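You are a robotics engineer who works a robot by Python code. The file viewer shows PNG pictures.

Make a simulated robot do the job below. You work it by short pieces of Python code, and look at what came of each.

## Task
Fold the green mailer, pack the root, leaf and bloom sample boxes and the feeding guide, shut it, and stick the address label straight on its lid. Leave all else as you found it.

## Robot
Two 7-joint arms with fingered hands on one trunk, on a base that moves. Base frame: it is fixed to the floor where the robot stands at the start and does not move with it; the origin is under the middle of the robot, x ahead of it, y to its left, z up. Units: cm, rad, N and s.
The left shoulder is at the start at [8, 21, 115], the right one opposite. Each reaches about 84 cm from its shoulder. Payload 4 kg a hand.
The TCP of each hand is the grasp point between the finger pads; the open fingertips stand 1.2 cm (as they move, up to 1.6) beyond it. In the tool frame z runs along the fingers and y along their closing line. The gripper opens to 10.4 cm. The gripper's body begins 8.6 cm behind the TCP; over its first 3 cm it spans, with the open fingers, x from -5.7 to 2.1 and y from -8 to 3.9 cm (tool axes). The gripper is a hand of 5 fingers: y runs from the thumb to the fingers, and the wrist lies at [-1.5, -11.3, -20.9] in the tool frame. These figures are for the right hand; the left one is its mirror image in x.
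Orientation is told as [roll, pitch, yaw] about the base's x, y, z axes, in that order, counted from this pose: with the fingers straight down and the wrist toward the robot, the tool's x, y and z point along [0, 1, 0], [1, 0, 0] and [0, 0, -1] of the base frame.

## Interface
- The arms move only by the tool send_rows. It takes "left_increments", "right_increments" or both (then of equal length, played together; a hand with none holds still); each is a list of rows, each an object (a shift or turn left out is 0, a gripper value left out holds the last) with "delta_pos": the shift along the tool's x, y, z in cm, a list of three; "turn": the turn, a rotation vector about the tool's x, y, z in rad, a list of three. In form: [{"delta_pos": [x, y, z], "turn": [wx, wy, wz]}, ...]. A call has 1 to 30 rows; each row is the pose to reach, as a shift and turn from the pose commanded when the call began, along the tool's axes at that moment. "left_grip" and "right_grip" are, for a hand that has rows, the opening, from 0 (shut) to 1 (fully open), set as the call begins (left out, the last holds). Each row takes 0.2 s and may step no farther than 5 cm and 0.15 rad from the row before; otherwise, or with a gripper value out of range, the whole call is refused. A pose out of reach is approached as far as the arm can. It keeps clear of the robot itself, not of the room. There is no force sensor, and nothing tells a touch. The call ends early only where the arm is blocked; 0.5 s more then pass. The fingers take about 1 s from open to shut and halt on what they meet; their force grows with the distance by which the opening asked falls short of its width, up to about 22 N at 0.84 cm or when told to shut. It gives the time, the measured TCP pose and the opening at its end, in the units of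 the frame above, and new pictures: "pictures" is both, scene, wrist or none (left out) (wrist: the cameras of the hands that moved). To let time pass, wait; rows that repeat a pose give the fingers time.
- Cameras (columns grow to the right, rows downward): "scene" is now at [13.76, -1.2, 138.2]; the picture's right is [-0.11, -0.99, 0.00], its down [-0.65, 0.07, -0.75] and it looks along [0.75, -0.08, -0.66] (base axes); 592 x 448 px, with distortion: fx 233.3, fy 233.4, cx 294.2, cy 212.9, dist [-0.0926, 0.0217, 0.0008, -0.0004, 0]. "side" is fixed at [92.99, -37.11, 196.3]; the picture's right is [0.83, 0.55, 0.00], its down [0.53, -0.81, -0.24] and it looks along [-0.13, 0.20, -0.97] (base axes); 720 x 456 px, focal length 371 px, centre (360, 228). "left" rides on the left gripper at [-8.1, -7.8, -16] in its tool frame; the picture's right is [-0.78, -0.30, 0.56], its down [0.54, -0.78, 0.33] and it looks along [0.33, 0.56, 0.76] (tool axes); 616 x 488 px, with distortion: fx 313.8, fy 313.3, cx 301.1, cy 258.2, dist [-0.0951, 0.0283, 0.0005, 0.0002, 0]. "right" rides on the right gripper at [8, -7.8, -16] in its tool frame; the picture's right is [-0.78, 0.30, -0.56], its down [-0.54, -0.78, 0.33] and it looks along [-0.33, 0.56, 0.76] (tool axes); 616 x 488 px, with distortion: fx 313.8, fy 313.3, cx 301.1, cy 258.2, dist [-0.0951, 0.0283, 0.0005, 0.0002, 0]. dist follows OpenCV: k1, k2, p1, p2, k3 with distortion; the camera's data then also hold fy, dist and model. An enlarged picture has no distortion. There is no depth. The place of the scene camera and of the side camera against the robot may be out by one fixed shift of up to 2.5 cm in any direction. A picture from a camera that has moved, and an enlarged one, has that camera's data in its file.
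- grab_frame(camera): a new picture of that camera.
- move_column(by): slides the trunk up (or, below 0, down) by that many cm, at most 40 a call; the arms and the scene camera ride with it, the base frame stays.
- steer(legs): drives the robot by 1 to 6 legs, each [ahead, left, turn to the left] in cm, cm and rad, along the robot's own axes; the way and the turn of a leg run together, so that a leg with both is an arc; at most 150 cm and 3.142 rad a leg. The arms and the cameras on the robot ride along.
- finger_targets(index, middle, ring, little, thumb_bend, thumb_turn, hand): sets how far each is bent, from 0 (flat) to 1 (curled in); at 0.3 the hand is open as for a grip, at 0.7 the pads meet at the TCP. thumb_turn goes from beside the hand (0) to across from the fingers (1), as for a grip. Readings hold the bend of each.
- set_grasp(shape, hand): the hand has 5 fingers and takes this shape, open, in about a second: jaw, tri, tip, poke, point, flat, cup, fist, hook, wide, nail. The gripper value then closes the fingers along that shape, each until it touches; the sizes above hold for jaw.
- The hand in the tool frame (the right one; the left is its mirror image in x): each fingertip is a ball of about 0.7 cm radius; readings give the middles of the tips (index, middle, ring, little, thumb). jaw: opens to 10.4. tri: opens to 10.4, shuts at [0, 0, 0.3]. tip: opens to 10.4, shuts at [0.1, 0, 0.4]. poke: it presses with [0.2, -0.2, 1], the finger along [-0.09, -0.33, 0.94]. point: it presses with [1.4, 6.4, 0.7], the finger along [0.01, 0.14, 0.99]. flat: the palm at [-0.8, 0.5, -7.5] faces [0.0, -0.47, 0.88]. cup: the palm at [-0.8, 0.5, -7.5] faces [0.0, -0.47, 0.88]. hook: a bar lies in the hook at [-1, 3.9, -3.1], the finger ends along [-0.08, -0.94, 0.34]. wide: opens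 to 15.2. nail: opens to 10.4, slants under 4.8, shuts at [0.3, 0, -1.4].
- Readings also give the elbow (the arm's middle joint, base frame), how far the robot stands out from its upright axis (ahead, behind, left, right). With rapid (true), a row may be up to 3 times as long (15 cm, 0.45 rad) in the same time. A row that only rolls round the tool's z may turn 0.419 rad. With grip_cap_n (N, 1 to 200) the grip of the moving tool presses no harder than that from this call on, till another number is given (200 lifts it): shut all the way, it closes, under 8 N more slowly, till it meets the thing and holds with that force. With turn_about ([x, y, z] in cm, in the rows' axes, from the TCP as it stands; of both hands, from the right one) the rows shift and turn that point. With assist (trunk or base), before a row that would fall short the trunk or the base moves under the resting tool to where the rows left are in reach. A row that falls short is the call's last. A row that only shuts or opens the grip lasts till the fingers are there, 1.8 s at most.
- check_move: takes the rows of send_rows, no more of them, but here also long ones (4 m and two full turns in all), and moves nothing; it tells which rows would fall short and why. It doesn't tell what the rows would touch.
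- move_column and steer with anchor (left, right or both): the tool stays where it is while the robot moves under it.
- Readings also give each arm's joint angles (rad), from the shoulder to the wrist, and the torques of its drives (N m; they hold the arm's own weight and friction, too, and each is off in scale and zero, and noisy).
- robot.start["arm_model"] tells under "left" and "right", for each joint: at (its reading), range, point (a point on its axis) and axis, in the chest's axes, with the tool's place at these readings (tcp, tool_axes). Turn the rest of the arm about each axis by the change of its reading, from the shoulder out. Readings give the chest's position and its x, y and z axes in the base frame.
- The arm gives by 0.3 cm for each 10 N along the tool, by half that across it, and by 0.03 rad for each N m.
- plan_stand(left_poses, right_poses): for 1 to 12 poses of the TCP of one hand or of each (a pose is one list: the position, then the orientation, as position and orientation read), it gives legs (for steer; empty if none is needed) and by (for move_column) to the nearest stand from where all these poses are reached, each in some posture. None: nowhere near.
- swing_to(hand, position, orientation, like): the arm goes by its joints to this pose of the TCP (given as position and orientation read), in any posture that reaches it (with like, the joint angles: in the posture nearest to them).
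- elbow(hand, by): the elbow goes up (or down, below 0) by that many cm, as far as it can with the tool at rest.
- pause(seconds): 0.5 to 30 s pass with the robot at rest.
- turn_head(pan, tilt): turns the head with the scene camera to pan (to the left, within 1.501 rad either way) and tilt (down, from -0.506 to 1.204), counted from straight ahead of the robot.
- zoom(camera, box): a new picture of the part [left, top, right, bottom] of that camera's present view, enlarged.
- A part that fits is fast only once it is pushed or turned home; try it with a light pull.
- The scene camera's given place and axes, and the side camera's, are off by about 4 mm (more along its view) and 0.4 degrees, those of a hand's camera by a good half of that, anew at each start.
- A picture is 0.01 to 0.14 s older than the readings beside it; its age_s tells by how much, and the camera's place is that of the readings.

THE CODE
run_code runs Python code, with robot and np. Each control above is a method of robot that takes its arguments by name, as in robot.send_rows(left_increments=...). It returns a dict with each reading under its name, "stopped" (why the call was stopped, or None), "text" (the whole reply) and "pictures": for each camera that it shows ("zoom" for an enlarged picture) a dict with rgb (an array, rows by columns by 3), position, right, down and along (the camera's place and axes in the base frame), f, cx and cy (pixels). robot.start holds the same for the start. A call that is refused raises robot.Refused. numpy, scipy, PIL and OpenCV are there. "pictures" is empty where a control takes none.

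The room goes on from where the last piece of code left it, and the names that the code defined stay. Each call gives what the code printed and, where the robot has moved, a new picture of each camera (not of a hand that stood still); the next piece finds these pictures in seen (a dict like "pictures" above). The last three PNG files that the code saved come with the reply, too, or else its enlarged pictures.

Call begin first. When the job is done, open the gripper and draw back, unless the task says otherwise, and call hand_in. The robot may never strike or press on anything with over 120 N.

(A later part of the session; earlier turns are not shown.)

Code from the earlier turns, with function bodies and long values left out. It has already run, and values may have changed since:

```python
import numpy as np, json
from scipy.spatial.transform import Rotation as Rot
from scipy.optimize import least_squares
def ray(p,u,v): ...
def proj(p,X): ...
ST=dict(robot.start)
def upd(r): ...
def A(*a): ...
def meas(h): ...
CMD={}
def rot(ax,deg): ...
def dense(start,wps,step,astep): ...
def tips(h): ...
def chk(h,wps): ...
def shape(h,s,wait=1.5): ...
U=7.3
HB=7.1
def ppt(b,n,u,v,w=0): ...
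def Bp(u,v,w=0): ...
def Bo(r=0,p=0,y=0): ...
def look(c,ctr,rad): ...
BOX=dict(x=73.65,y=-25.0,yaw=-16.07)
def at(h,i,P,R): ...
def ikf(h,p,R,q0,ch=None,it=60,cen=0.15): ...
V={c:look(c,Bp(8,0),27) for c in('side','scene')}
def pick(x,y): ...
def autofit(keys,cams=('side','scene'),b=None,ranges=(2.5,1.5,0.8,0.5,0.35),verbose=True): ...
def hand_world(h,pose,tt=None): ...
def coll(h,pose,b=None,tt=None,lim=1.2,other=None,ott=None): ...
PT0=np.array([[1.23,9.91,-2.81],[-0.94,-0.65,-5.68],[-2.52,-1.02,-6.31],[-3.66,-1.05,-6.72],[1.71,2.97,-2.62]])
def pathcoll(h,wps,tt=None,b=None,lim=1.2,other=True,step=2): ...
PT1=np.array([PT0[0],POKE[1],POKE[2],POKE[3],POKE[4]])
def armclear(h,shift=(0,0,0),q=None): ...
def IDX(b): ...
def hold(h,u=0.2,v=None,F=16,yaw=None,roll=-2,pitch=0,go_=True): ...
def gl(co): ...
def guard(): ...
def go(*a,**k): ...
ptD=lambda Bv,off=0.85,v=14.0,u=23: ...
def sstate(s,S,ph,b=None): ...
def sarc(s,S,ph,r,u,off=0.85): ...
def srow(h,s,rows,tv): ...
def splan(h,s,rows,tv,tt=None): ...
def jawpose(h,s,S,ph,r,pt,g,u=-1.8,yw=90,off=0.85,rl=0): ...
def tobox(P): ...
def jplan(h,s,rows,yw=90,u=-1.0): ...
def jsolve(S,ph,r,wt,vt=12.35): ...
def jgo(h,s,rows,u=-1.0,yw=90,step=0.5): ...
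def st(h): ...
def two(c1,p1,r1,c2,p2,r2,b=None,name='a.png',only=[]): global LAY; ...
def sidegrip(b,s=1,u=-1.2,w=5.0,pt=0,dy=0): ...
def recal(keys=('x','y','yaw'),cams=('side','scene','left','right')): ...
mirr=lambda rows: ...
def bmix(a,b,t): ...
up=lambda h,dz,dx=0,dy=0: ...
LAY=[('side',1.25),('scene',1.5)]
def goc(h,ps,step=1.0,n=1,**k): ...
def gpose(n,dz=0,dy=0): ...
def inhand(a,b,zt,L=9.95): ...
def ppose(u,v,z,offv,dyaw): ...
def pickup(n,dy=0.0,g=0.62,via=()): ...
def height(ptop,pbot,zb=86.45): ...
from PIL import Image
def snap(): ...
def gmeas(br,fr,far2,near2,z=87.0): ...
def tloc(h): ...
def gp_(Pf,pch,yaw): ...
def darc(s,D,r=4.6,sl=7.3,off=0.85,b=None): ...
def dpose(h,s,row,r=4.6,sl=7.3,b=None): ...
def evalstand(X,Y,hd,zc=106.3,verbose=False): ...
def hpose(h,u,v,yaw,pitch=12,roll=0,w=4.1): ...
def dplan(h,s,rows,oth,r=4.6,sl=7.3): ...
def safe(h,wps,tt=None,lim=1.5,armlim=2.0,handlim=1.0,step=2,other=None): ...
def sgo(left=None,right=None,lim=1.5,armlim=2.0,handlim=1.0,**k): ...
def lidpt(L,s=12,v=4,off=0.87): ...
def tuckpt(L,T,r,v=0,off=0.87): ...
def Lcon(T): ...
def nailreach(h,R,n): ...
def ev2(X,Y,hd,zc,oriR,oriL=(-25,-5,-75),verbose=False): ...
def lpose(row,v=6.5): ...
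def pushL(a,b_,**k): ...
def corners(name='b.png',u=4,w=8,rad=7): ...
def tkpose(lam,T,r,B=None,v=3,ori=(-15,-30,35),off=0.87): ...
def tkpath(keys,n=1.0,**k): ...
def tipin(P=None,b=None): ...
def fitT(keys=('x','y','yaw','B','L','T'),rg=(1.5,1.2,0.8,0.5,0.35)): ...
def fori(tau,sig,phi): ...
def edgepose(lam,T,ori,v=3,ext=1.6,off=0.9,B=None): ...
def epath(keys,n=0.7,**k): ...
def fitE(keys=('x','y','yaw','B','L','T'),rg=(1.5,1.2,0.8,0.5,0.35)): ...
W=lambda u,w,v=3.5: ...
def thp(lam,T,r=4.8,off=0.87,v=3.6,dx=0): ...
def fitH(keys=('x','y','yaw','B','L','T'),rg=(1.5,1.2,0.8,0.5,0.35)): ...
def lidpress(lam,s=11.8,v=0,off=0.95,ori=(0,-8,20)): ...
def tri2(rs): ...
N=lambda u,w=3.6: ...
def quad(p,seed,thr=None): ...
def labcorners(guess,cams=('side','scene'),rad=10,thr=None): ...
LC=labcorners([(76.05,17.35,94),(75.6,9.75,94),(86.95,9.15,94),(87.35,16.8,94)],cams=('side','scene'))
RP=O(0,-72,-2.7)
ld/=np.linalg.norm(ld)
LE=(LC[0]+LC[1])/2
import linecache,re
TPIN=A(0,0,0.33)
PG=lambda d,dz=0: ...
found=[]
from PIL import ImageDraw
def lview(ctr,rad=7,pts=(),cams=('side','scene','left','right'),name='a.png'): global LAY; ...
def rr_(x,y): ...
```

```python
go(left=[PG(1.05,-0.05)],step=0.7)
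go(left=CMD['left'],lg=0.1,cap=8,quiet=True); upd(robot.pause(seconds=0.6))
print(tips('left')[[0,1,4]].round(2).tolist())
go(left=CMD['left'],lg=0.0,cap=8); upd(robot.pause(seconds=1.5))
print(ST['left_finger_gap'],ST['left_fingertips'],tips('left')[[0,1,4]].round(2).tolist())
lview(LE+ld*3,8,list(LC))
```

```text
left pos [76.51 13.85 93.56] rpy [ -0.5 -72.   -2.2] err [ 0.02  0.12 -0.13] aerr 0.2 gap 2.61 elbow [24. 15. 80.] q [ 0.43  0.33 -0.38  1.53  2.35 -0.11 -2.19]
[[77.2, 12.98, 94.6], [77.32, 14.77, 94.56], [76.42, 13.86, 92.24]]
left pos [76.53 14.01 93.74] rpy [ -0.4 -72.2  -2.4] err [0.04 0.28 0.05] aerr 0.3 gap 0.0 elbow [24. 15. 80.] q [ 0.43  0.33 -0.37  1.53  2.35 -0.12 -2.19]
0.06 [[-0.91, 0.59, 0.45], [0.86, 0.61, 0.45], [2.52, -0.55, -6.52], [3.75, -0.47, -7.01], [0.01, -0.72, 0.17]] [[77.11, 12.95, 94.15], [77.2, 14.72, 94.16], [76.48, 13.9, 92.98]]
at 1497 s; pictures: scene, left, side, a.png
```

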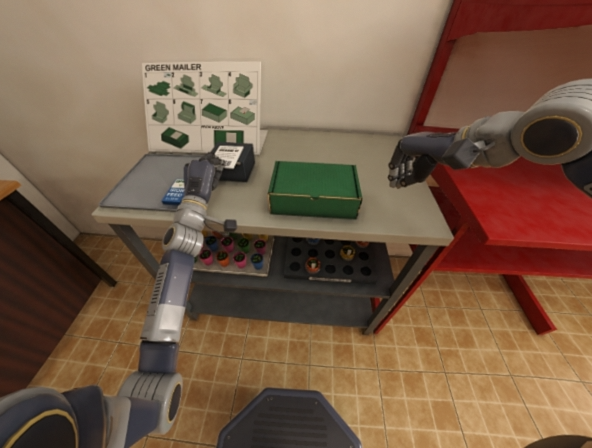

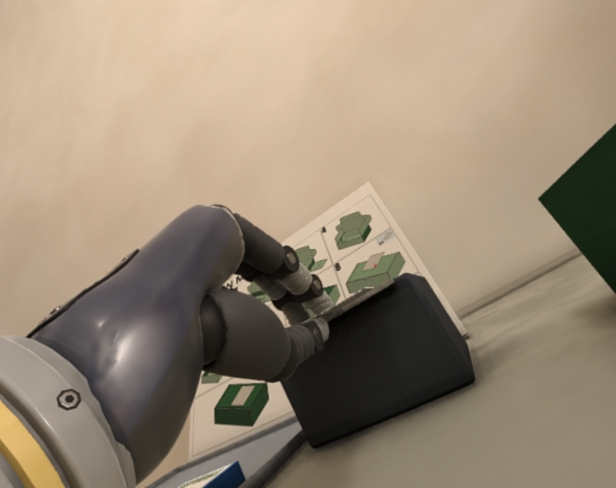

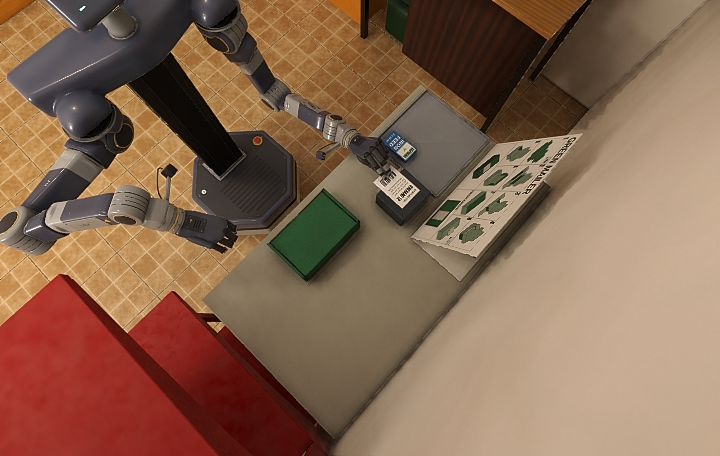

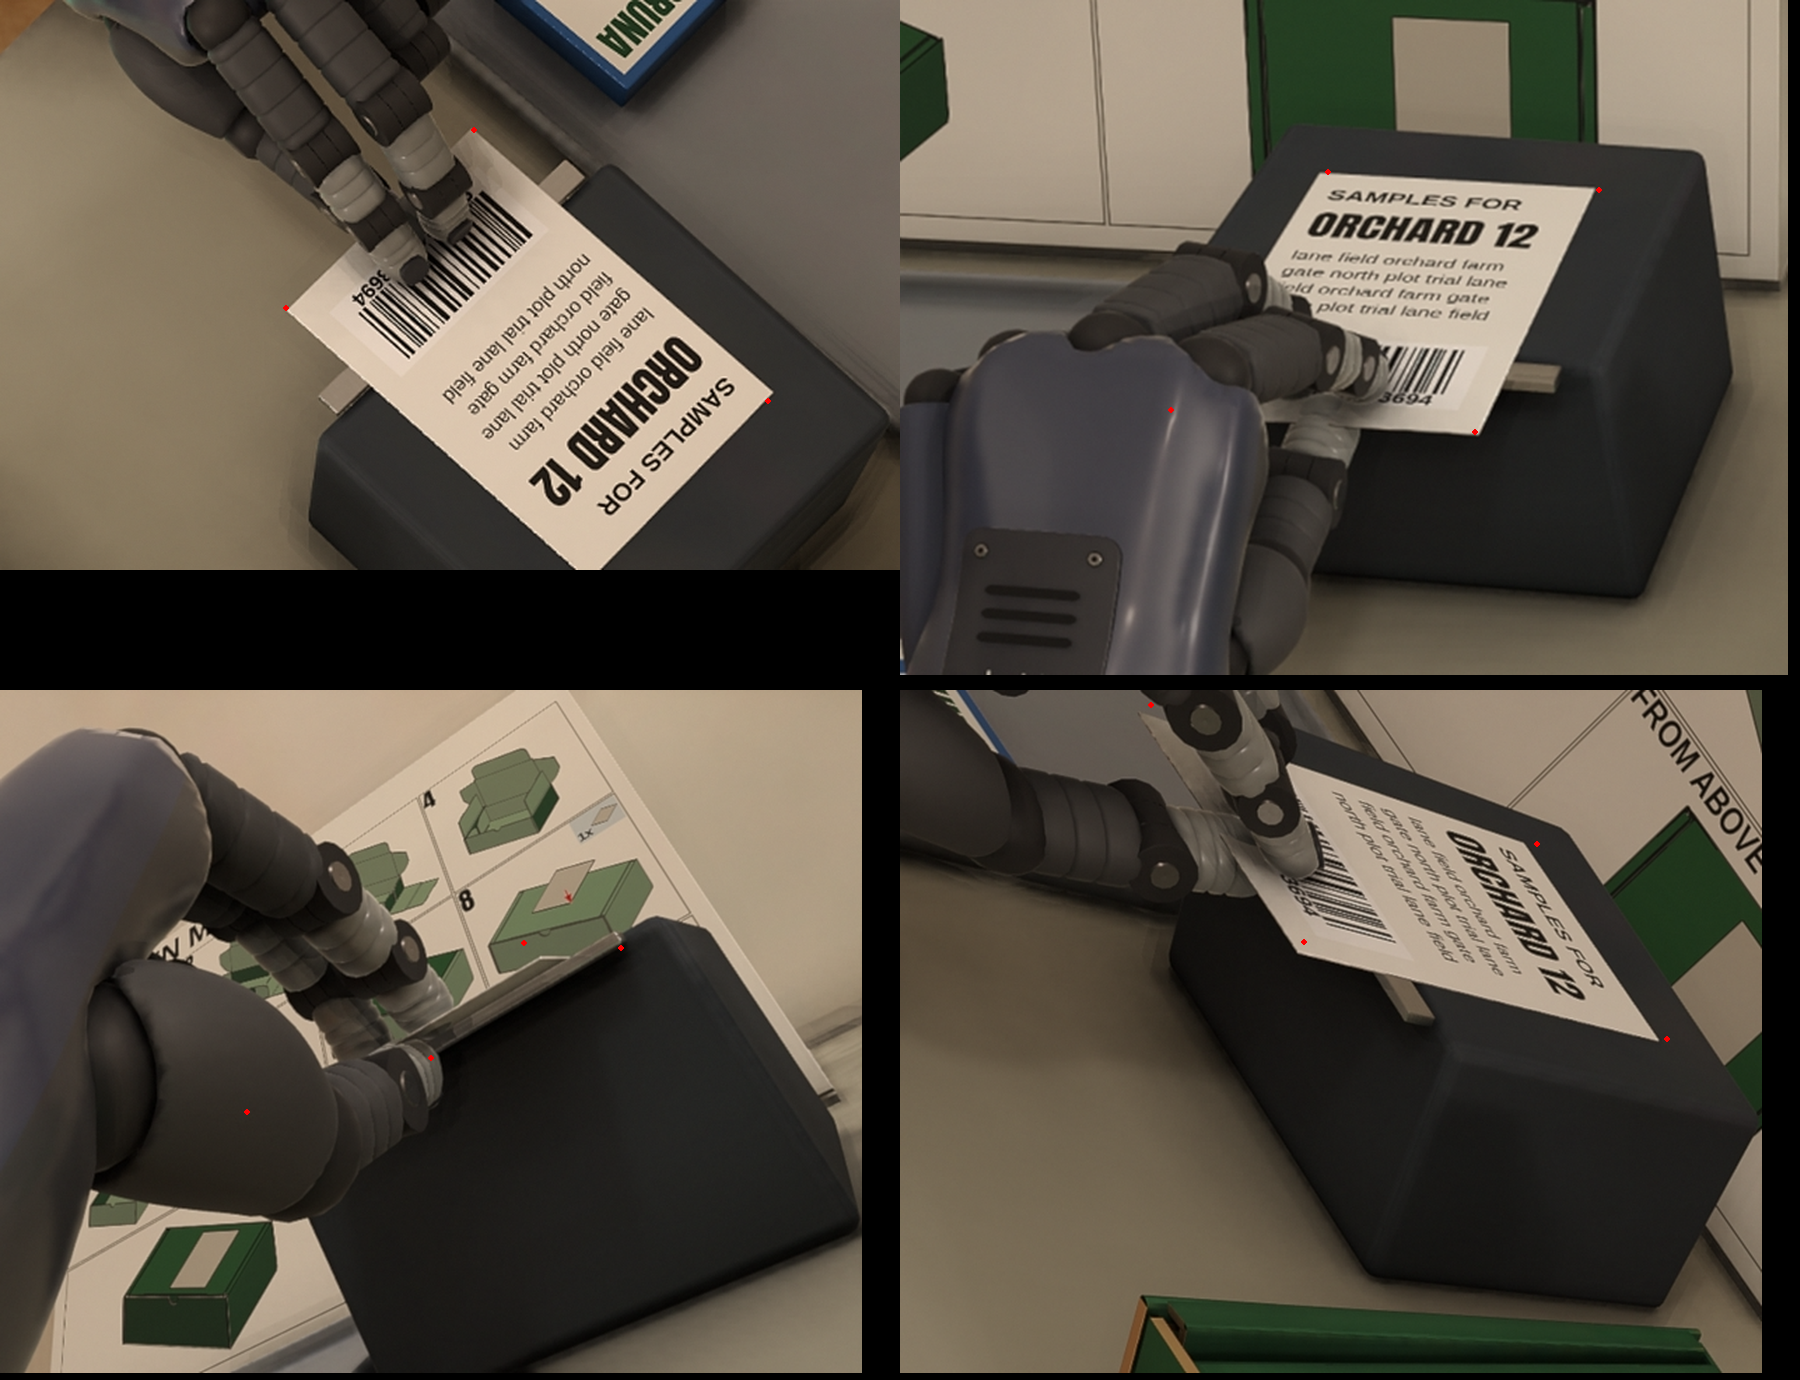

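```python
go(left=[PG(1.05,0.8),PG(1.05,2.0)],step=0.4)
print(ST['left_finger_gap'],ST['left_fingertips'])
lview(LE+ld*4+A(0,0,1),8.5,list(LC))
```

```text
left pos [76.43 13.95 95.62] rpy [ -0.3 -72.1  -2.4] err [-0.06  0.22 -0.12] aerr 0.2 gap 0.02 elbow [25. 18. 80.] q [ 0.58  0.39 -0.57  1.57  2.31 -0.03 -2.08]
0.02 [[-0.89, 0.47, 0.4], [0.93, 0.52, 0.22], [2.52, -0.39, -6.65], [3.73, -0.56, -7.1], [0.01, -0.72, 0.17]]
at 1499 s; pictures: scene, left, side, a.png
```

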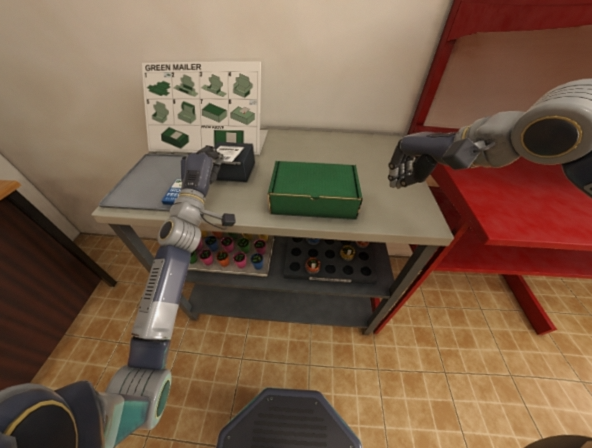

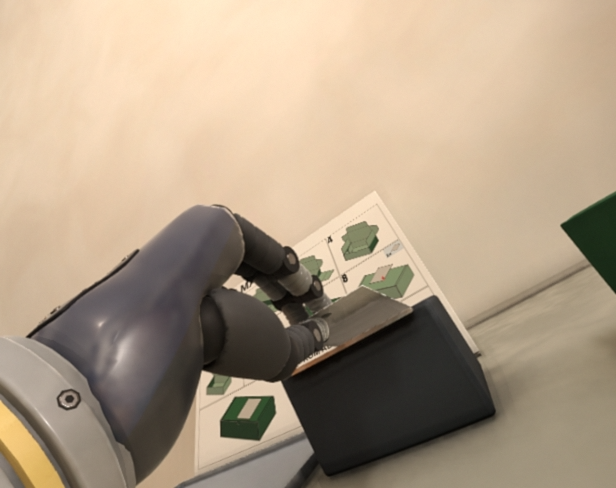

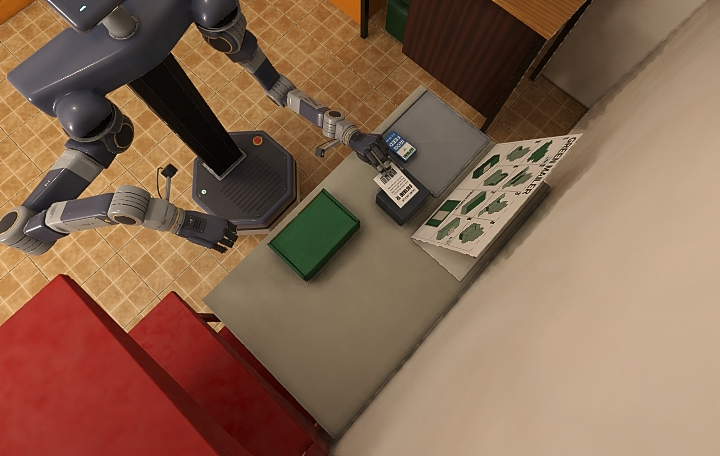

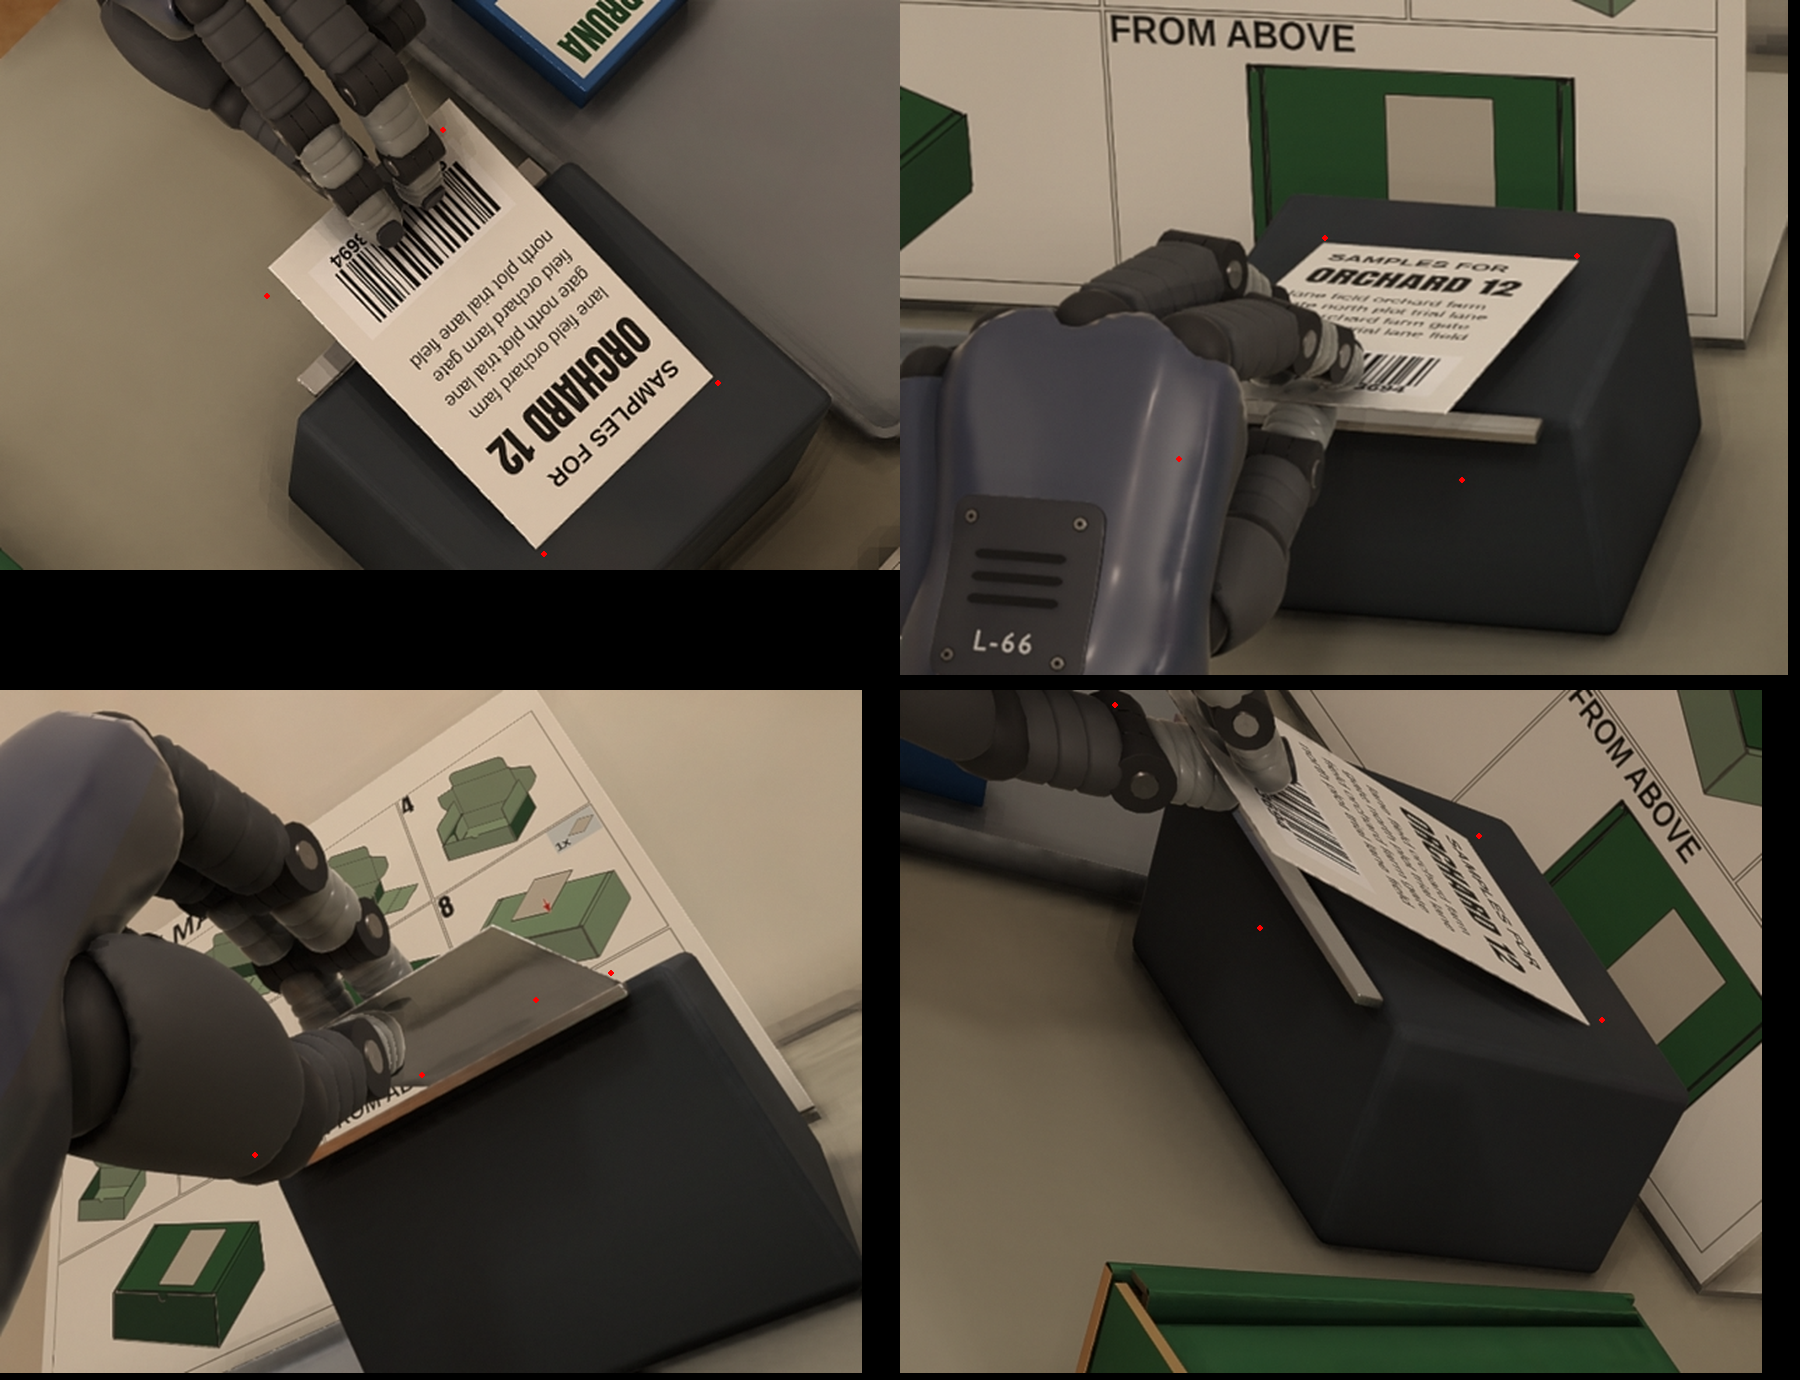

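```python
go(left=[PG(1.05,4.0),PG(0.5,7.5)],step=0.5)
print(ST['left_finger_gap'],ST['left_fingertips'])
Pp=CMD['left'][0]
lview(Pp+A(4,0,-1.5),9,[])
```

```text
left pos [ 75.95  14.   101.27] rpy [ -0.3 -72.1  -2.5] err [0.02 0.24 0.03] aerr 0.2 gap 0.02 elbow [27. 24. 83.] q [ 0.84  0.6  -0.97  1.68  2.48  0.22 -2.03]
0.02 [[-0.89, 0.47, 0.4], [0.89, 0.55, 0.35], [2.52, -0.39, -6.65], [3.73, -0.56, -7.1], [-0.05, -0.62, 0.2]]
at 1501 s; pictures: scene, left, side, a.png
```

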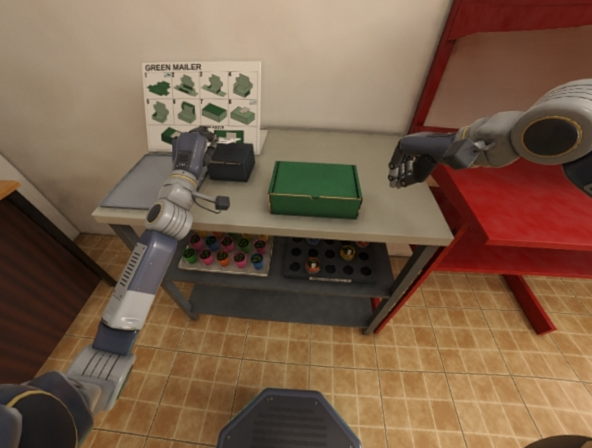

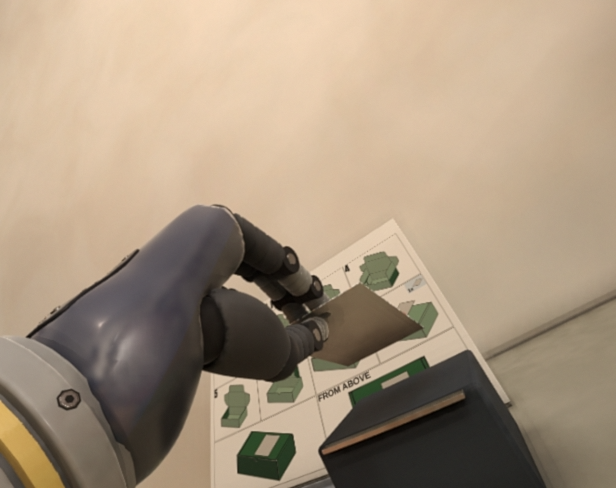

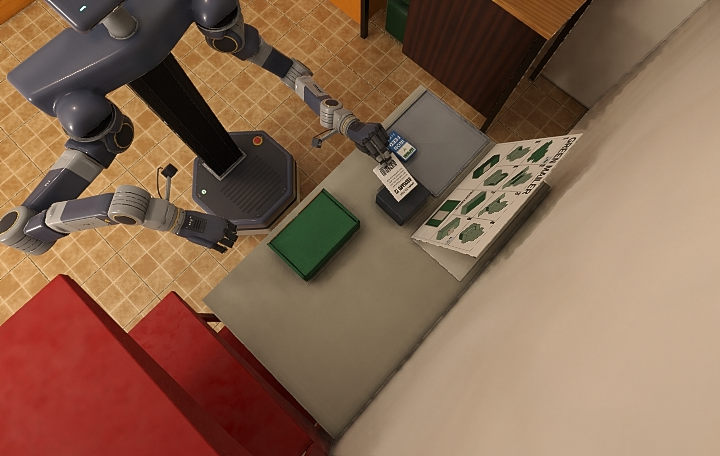

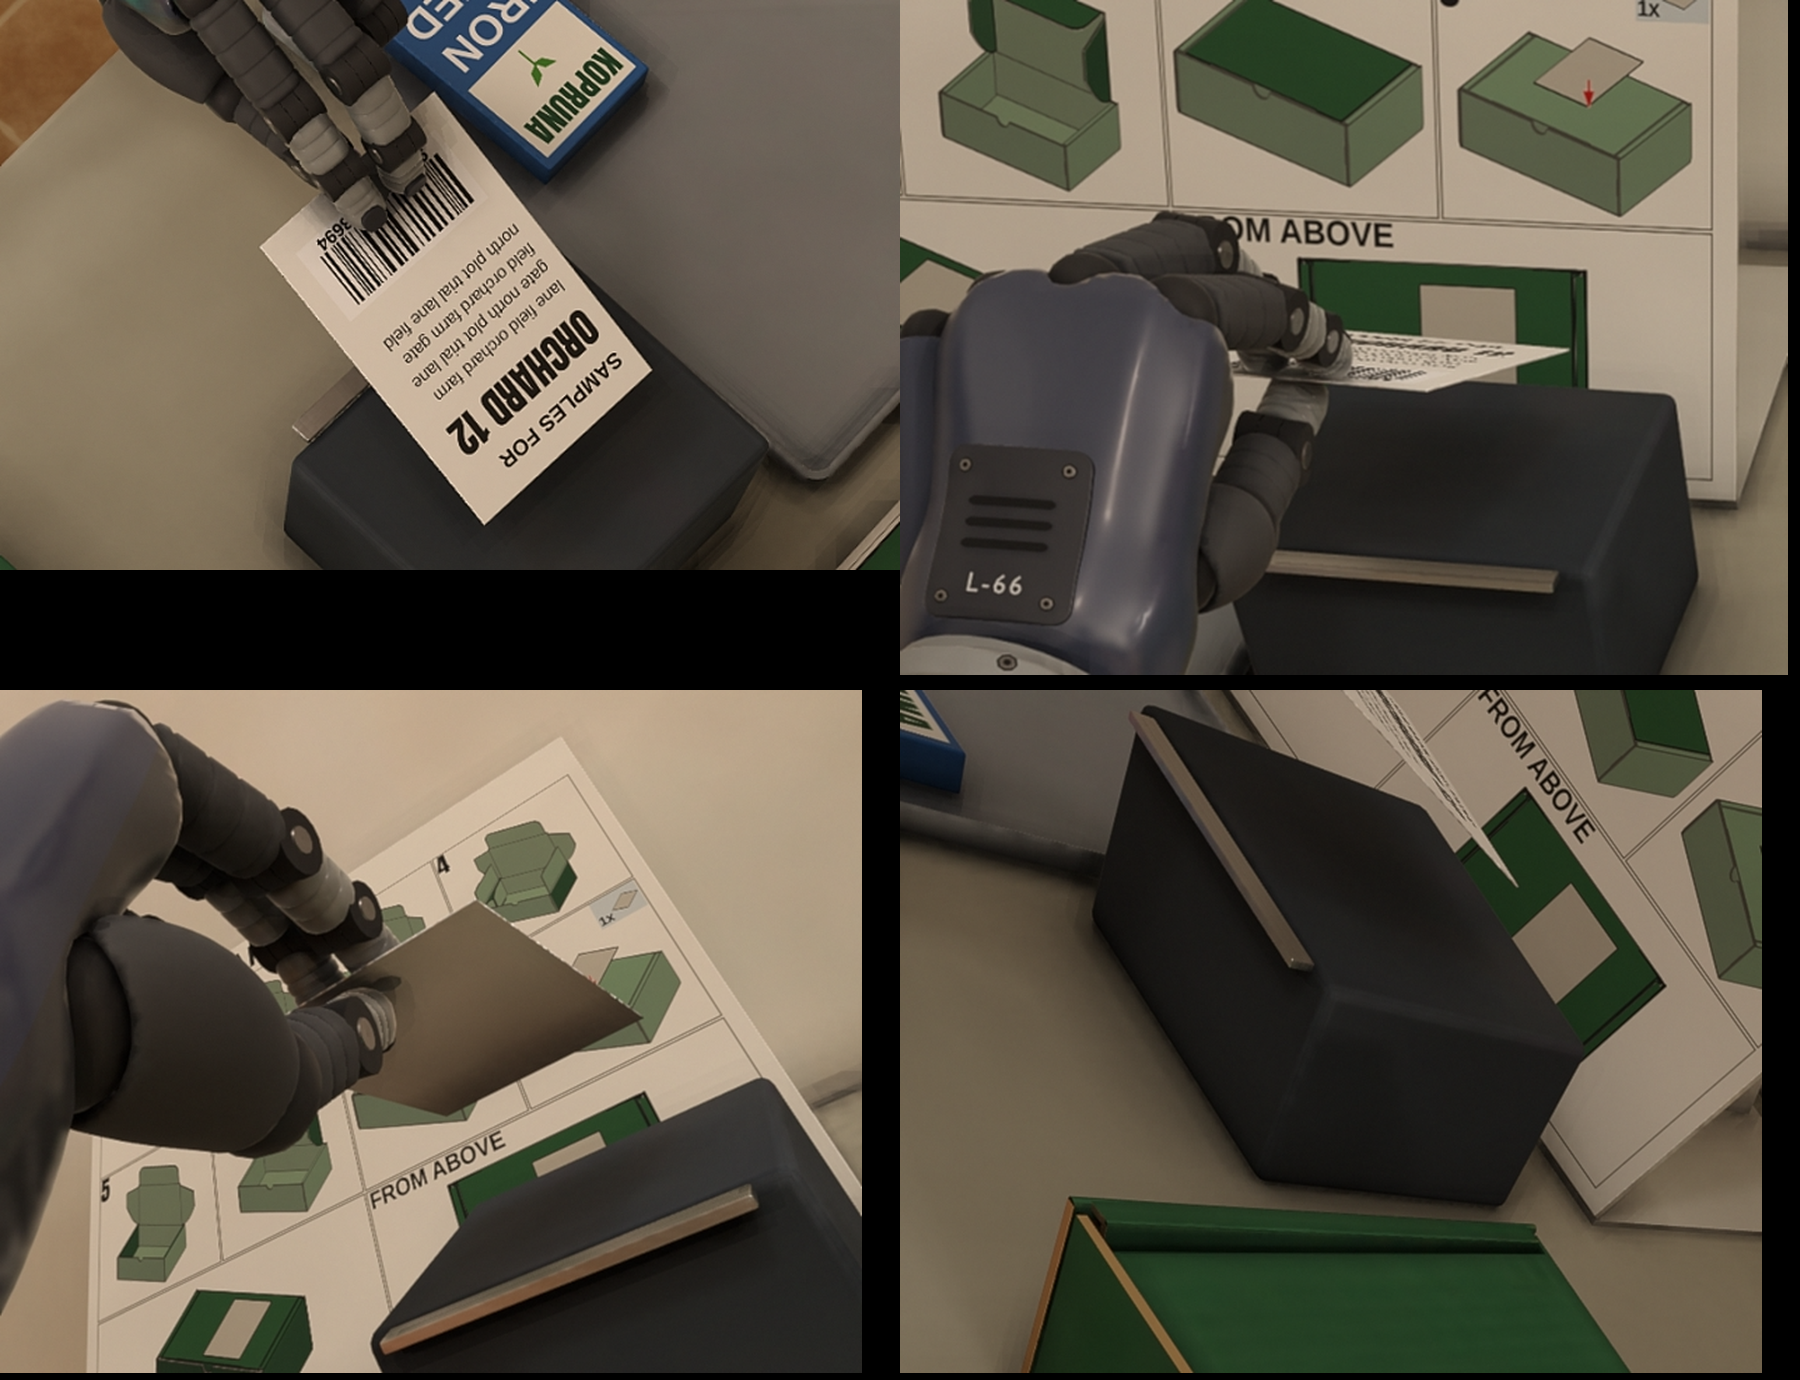

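```python
LBL=np.array([[-5.7,3.8,0],[-5.7,-3.8,0],[5.7,-3.8,0],[5.7,3.8,0]])
def labfit(pk,c0,R0_):
    obs=[(i,)+pick(x,y) for i,x,y in pk]
    def f(z):
        X=z[:3]+LBL@(Rot.from_rotvec(z[3:]).as_matrix()@R0_).T
        return np.concatenate([(proj(p,X[i])[0]-A(u,v))*((X[i]-p['position'])@p['along'])/p['f'] for i,p,u,v in obs])
    s=least_squares(f,np.r_[c0,0,0,0]); R=Rot.from_rotvec(s.x[3:]).as_matrix()@R0_
    print('ctr',s.x[:3],'yaw,slope,roll',Rot.from_matrix(R).as_euler('ZYX',degrees=True).round(1),'res',np.abs(s.fun).max().round(2))
    return s.x[:3],R
cL,RLb=labfit([(0,436,92),(1,260,246),(2,485,524),(3,652,370),(1,1427,391),(2,1569,350),(1,477,901),(2,643,1018),(3,446,1115),(2,1518,887)],Pp+A(4.5,0,-2),rot('y',20))
pm,Rm=meas('left'); LT=(Rm.T@(cL-pm),Rm.T@RLb); print(LT)
print('corners tool',(LT[0]+LBL@LT[1].T).round(2).tolist())
print('lid top z at back/front',ppt(BOX,'L',U+HB+1.5,-2,-0.15),ppt(BOX,'L',U+HB+13,-2,-0.15))
```

```text
ctr [80.39 13.41 99.15] yaw,slope,roll [-4.2 22.9  0.2] res 0.25
(array([-0.36, -0.65,  4.89]), array([[-0.02,  1.  , -0.01],
       [-0.09,  0.01,  1.  ],
       [ 1.  ,  0.02,  0.09]]))
corners tool [[3.56, -0.1, -0.7], [-4.04, -0.2, -0.87], [-4.28, -1.19, 10.49], [3.32, -1.1, 10.65]]
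lid top z at back/front [ 78.55 -14.61  93.5 ] [ 67.05 -14.5   93.16]
at 1501 s; pictures: none, as the robot has not moved
```

```python
LAB_V=-1.9
def lidpt2(u,v,h=0):
    s=(U+HB*np.cos(np.radians(BOX['B']))-u); return ppt(BOX,'L',U+HB+s,v,-0.15-h)
print(tobox(lidpt2(5.7,LAB_V)),tobox(lidpt2(-5.7,LAB_V)))
TT=np.array(ST['left_fingertips'])
for al in (18,24,30):
  for hh in (1.8,2.2,2.6):
    P=lidpt2(-4.45,LAB_V,hh); ps=at('left',A(0,-0.05,0.3),P,Bo(0,-90+al,0)); t2=TT.copy(); t2[4,1]=-1.2
    print(al,hh,coll('left',ps,tt=TT,lim=1.5),'|open',coll('left',ps,tt=t2,lim=0.6))
print(PT0 if 'PT0' in globals() else '',PT1)
qr=np.array(ST['right_joint angles']); psl=at('left',A(0,-0.05,0.3),lidpt2(-4.45,LAB_V,2.2),Bo(0,-72,0))
for ori in [(0,0,30),(0,0,50),(0,-15,50),(0,-15,70),(-10,-15,50),(0,-25,60)]:
    ps=at('right',A(0.26,0.03,0.34),lidpt2(4.6,LAB_V,0.9),Bo(*ori)); q,e,m,el=ikf('right',ps[0],ps[1],qr,it=60)
    S,Lb=hand_world('right',ps,PT1); S2,L2=hand_world('left',psl,TT); hh=(np.linalg.norm(S[:,None,:3]-S2[None,:,:3],axis=2)-S[:,3:4]-S2[None,:,3]).min()
    print(ori,q.round(2),round(e,2),round(m,2),el.round(0),'hand %.1f'%hh,{k:round(float(v),1) for k,v in armclear('right',q=q).items() if v<12})
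```

```text
[ 5.7  -1.9   7.21] [-5.7  -1.9   6.87]
18 1.8 F-thumb2 -0.3; L-thumbT 0.6; L-thumb2 0.0; T-thumb2 0.0 |open F-thumb2 -0.8; L-thumbT 0.1; L-thumb2 -0.4; T-thumb2 -0.3
18 2.2 F-thumb2 0.1; L-thumbT 1.0; L-thumb2 0.4; T-thumb2 0.4 |open F-thumb2 -0.5; L-thumbT 0.5; L-thumb2 -0.0; T-thumb2 -0.0
18 2.6 F-thumb2 0.5; L-thumbT 1.4; L-thumb2 0.8; T-thumb2 0.8 |open F-thumb2 -0.1; L-thumb2 0.3; T-thumb2 0.3
24 1.8 F-thumb2 0.0; L-thumbT 0.7; L-thumb2 0.3; T-thumb2 0.3 |open F-thumb2 -0.5; L-thumbT 0.1; L-thumb2 -0.1; T-thumb2 -0.1
24 2.2 F-thumb2 0.4; L-thumbT 1.1; L-thumb2 0.7; T-thumb2 0.7 |open F-thumb2 -0.1; L-thumbT 0.5; L-thumb2 0.3; T-thumb2 0.3
24 2.6 F-thumb2 0.8; L-thumbT 1.5; L-thumb2 1.1; T-thumb2 1.1 |open F-thumb2 0.3
30 1.8 F-thumb2 0.3; L-thumbT 0.7; L-thumb2 0.6; T-thumb2 0.7 |open F-thumb2 -0.1; L-thumbT 0.2; L-thumb2 0.1; T-thumb2 0.1
30 2.2 F-thumb2 0.7; L-thumbT 1.1; L-thumb2 1.0; T-thumb2 1.0 |open F-thumb2 0.2; L-thumb2 0.5; T-thumb2 0.5
30 2.6 F-thumb2 1.1; L-thumbT 1.5; L-thumb2 1.4; T-thumb2 1.4 |open 
[[ 1.23  9.91 -2.81]
 [-0.94 -0.65 -5.68]
 [-2.52 -1.02 -6.31]
 [-3.66 -1.05 -6.72]
 [ 1.71  2.97 -2.62]] [[ 1.23  9.91 -2.81]
 [-0.87 -0.44 -4.72]
 [-2.46 -0.71 -5.59]
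 [-3.86 -0.86 -6.14]
 [ 0.62 -0.31 -4.14]]
(0, 0, 30) [ 0.24  1.48 -1.05  0.92  1.11 -1.27  0.09] 0.0 0.69 [ 47. -39. 105.] hand 3.9 {}
(0, 0, 50) [ 0.21  1.5  -1.01  0.74  1.35 -1.29 -0.41] 0.0 0.66 [ 47. -38. 105.] hand 5.2 {}
(0, -15, 50) [ 0.37  1.33 -0.96  1.02  1.36 -1.09 -0.41] 0.0 0.83 [ 44. -42. 100.] hand 4.4 {}
(0, -15, 70) [ 0.25  1.42 -0.87  0.64  1.64 -1.29 -0.96] 0.0 0.61 [ 46. -39. 103.] hand 6.1 {}
(-10, -15, 50) [ 0.39  1.31 -1.    1.17  1.15 -1.04 -0.29] 0.0 0.86 [ 44. -43. 100.] hand 3.0 {}
(0, -25, 60) [ 0.39  1.25 -0.86  0.96  1.58 -1.07 -0.77] 0.0 0.92 [ 43. -43.  98.] hand 5.1 {}
at 1501 s; pictures: none, as the robot has not moved
```

```python
RK=Bo(0,-28,60)
wr=[(A(74,-30,102),RK)]; t=chk('right',wr); print(t[:60]); pathcoll('right',wr); sgo(right=wr)
shape('right','poke',wait=1.5); TK=np.array(ST['right_fingertips'][0]); print(ST['right_fingertips'],ST['left_finger_gap'])
def labpose(slope,hfar,du=0,dv=0,dyaw=0):
    Rl=rot('z',BOX['yaw']+dyaw)@rot('y',slope); far=lidpt2(5.7+du,LAB_V+dv,hfar); c=far-Rl@A(5.7,0,0)
    Rt=Rl@LT[1].T; return (c-Rt@LT[0],Rt)
ps=labpose(26,2.0); print(ps[0])
wl=[(CMD['left'][0]+A(-4,-4,1.5),CMD['left'][1]),(ps[0]+A(0,0,2.5),ps[1]),ps]
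t=chk('left',wl); print(t[:200]); pathcoll('left',wl); print(safe('left',wl))
for x in dense(CMD['left'],wl,3,0.15): print((x[0]+(LT[0]+LBL@LT[1].T)@x[1].T)[:,2].min().round(1),end=' ')
```

```text
every row is in reach
right fingertips at the last pose, as 
right pos [ 73.87 -30.14 101.94] rpy [ -0.2 -27.7  59.9] err [-0.13 -0.14 -0.06] aerr 0.5 gap 0.0 elbow [ 38. -52. 103.] q [ 0.79  1.42 -0.99  1.02  1.99 -1.23 -0.92]
[[0.13, 0.11, 0.25], [-0.85, -0.41, -4.68], [-2.53, -0.67, -5.56], [-3.82, -0.76, -6.17], [0.63, -0.35, -4.07]] 0.0
[ 69.17 -14.16 100.36]
every row is in reach
left fingertips at the last pose, as now bent (base frame): [[66.1, -26.7, 100.6], [66.4, -25.0, 100.6], [59.9, -22.3, 102.3], [59.6, -21.1, 102.4], [65.7, -25.8, 99.7]]
{}
97.6 98.4 98.3 98.3 98.2 98.2 98.2 98.1 98.1 98.0 98.0 95.5
at 1506 s; pictures: scene, right, side
```

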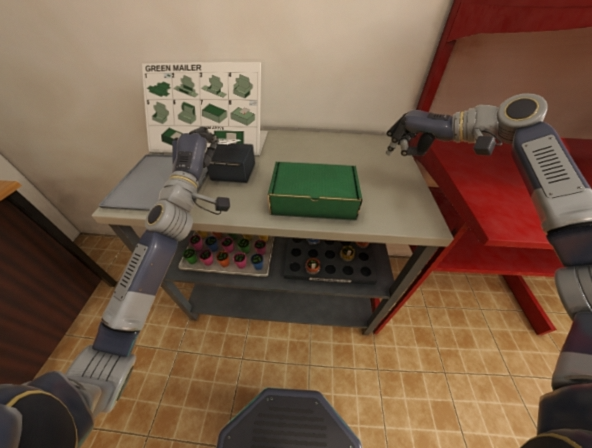

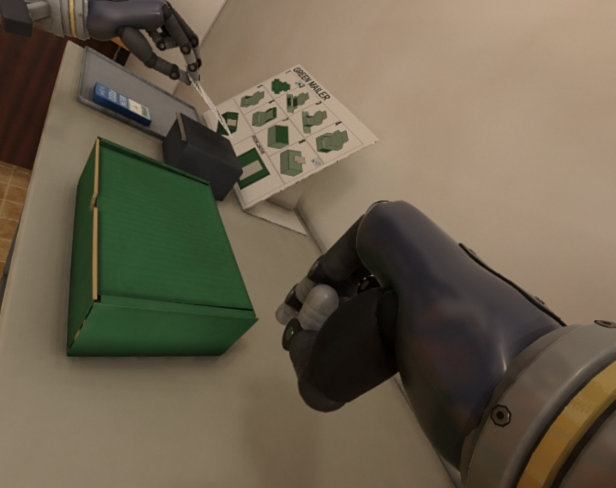

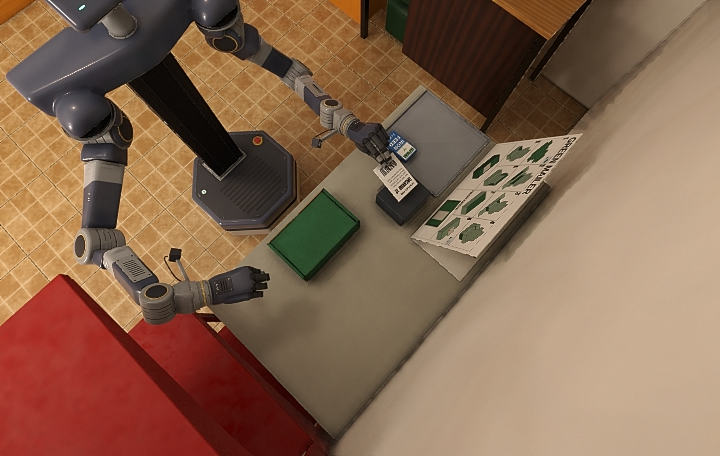

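```python
sgo(left=wl[:2],step=1.5)
pm,Rm=meas('left'); Cp=pm+(LT[0]+LBL@LT[1].T)@Rm.T; print(Cp.round(2).tolist(),ST['left_fingertips'])
lview(Bp(0,-1.9,9.5),13,list(Cp))
```

```text
left pos [ 69.13 -13.98 102.73] rpy [  0.  -69.    0.9] err [-0.04  0.18 -0.13] aerr 0.2 gap 0.0 elbow [37. 12. 85.] q [-0.04  0.73 -0.99  1.66  2.12  1.14 -1.94]
[[68.39, -10.43, 102.89], [68.31, -18.03, 102.86], [78.55, -18.11, 97.86], [78.63, -10.52, 97.88]] [[-0.84, 0.48, 0.34], [0.77, 0.55, 0.41], [2.52, -0.39, -6.65], [3.73, -0.56, -7.1], [-0.03, -0.61, 0.31]]
at 1511 s; pictures: scene, left, side, a.png
```

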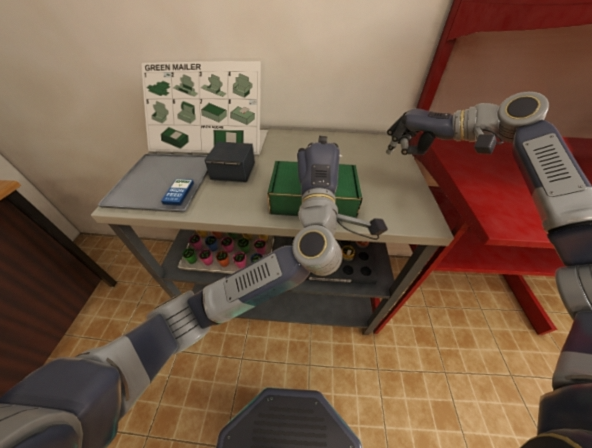

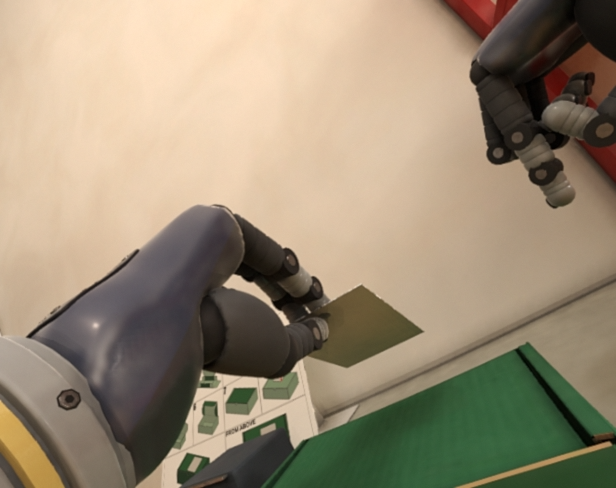

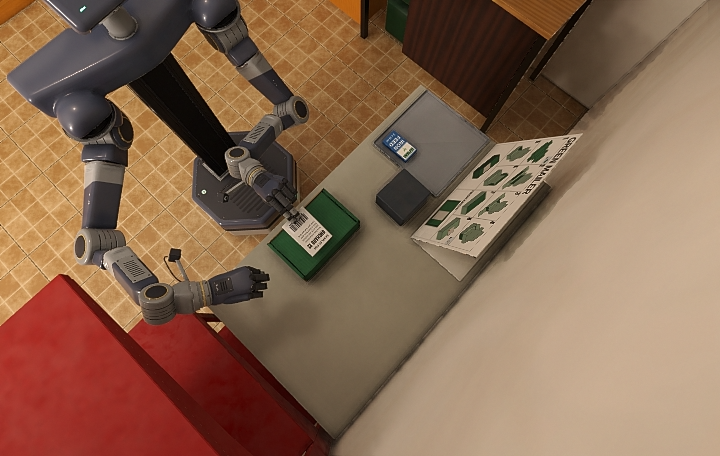

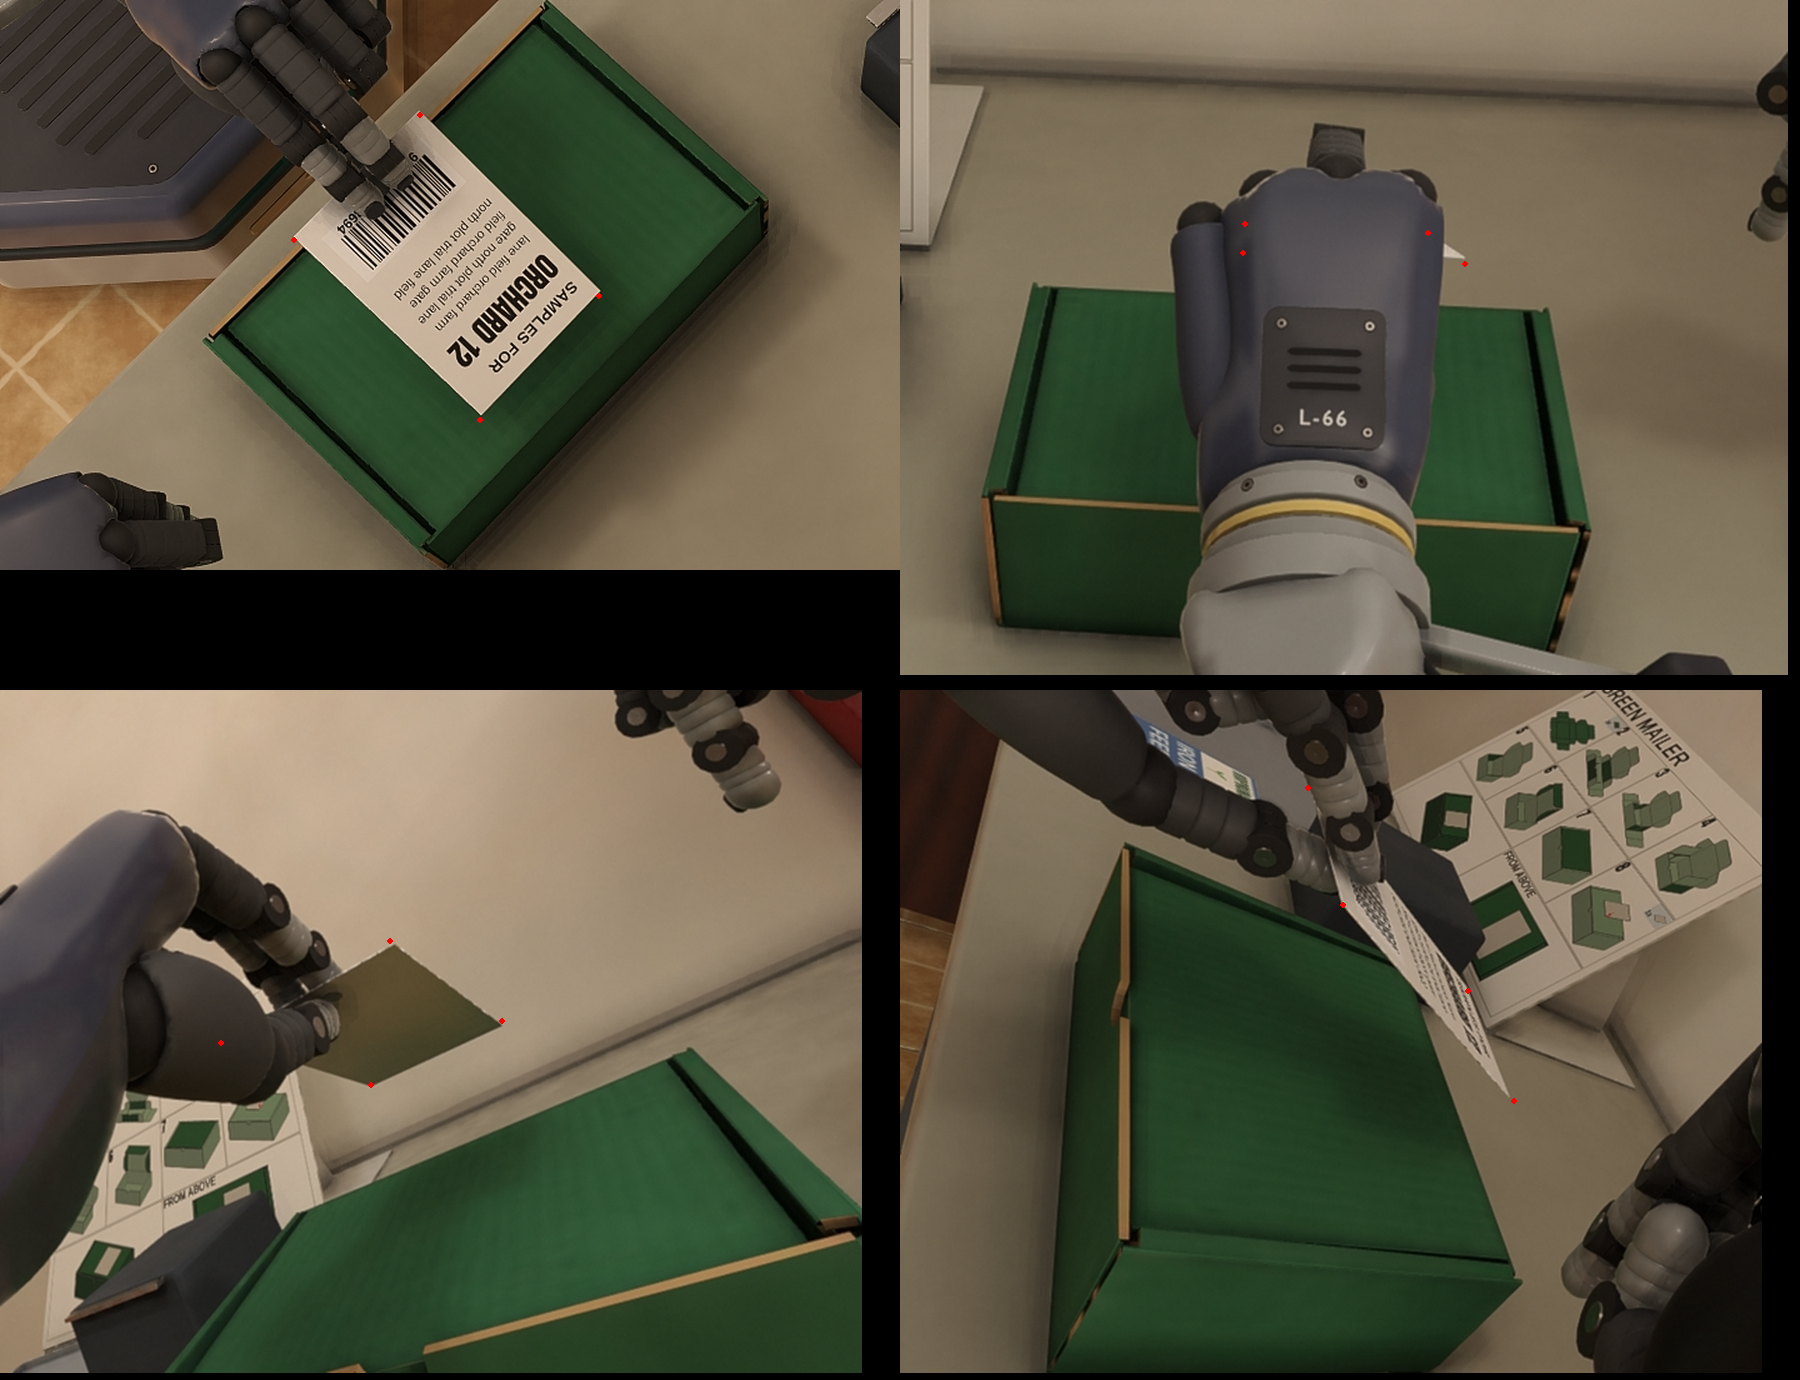

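```python
cL,RLb=labfit([(0,421,111),(1,297,237),(2,481,414),(3,600,292),(1,393,944),(2,503,1024),(3,372,1086),(1,1341,901),(2,1511,1099),(2,1466,258)],Cp.mean(0),rot('y',26))
bb=dict(BOX); autofit(['x','y','yaw'],cams=('side',),b=bb,ranges=(0.8,0.5,0.35)); autofit(['x','y','yaw'],cams=('side','scene','right'),ranges=(0.8,0.5,0.35))
pm,Rm=CMD['left']; LT=(Rm.T@(cL-pm),Rm.T@RLb)
ps=labpose(26,0.6); go(left=[ps],step=0.7)
Cp=ps[0]+(LT[0]+LBL@LT[1].T)@ps[1].T; print([tobox(c).round(2).tolist() for c in Cp])
lview(Bp(0,-1.9,8.5),11,list(Cp)+[lidpt2(u,LAB_V+v) for u in(-5.7,5.7) for v in(-3.8,3.8)])
```

```text
ctr [ 73.32 -14.36 100.36] yaw,slope,roll [-1.8 27.4  1.7] res 1.36
{'x': 73.07, 'y': -12.57, 'yaw': -0.66} n [152] med 0.02
{'x': 72.96, 'y': -12.57, 'yaw': -0.68} n [146, 128, 156] med 0.04
left pos [ 69.17 -14.42  98.94] rpy [ -4.8 -70.4   7.2] err [-0.11 -0.07 -0.06] aerr 0.2 gap 0.0 elbow [35. 12. 84.] q [-0.05  0.67 -1.02  1.57  1.96  1.15 -1.77]
[[-4.57, 1.9, 12.8], [-4.57, -5.7, 12.8], [5.68, -5.7, 7.81], [5.68, 1.9, 7.81]]
at 1512 s; pictures: scene, left, side, a.png
```

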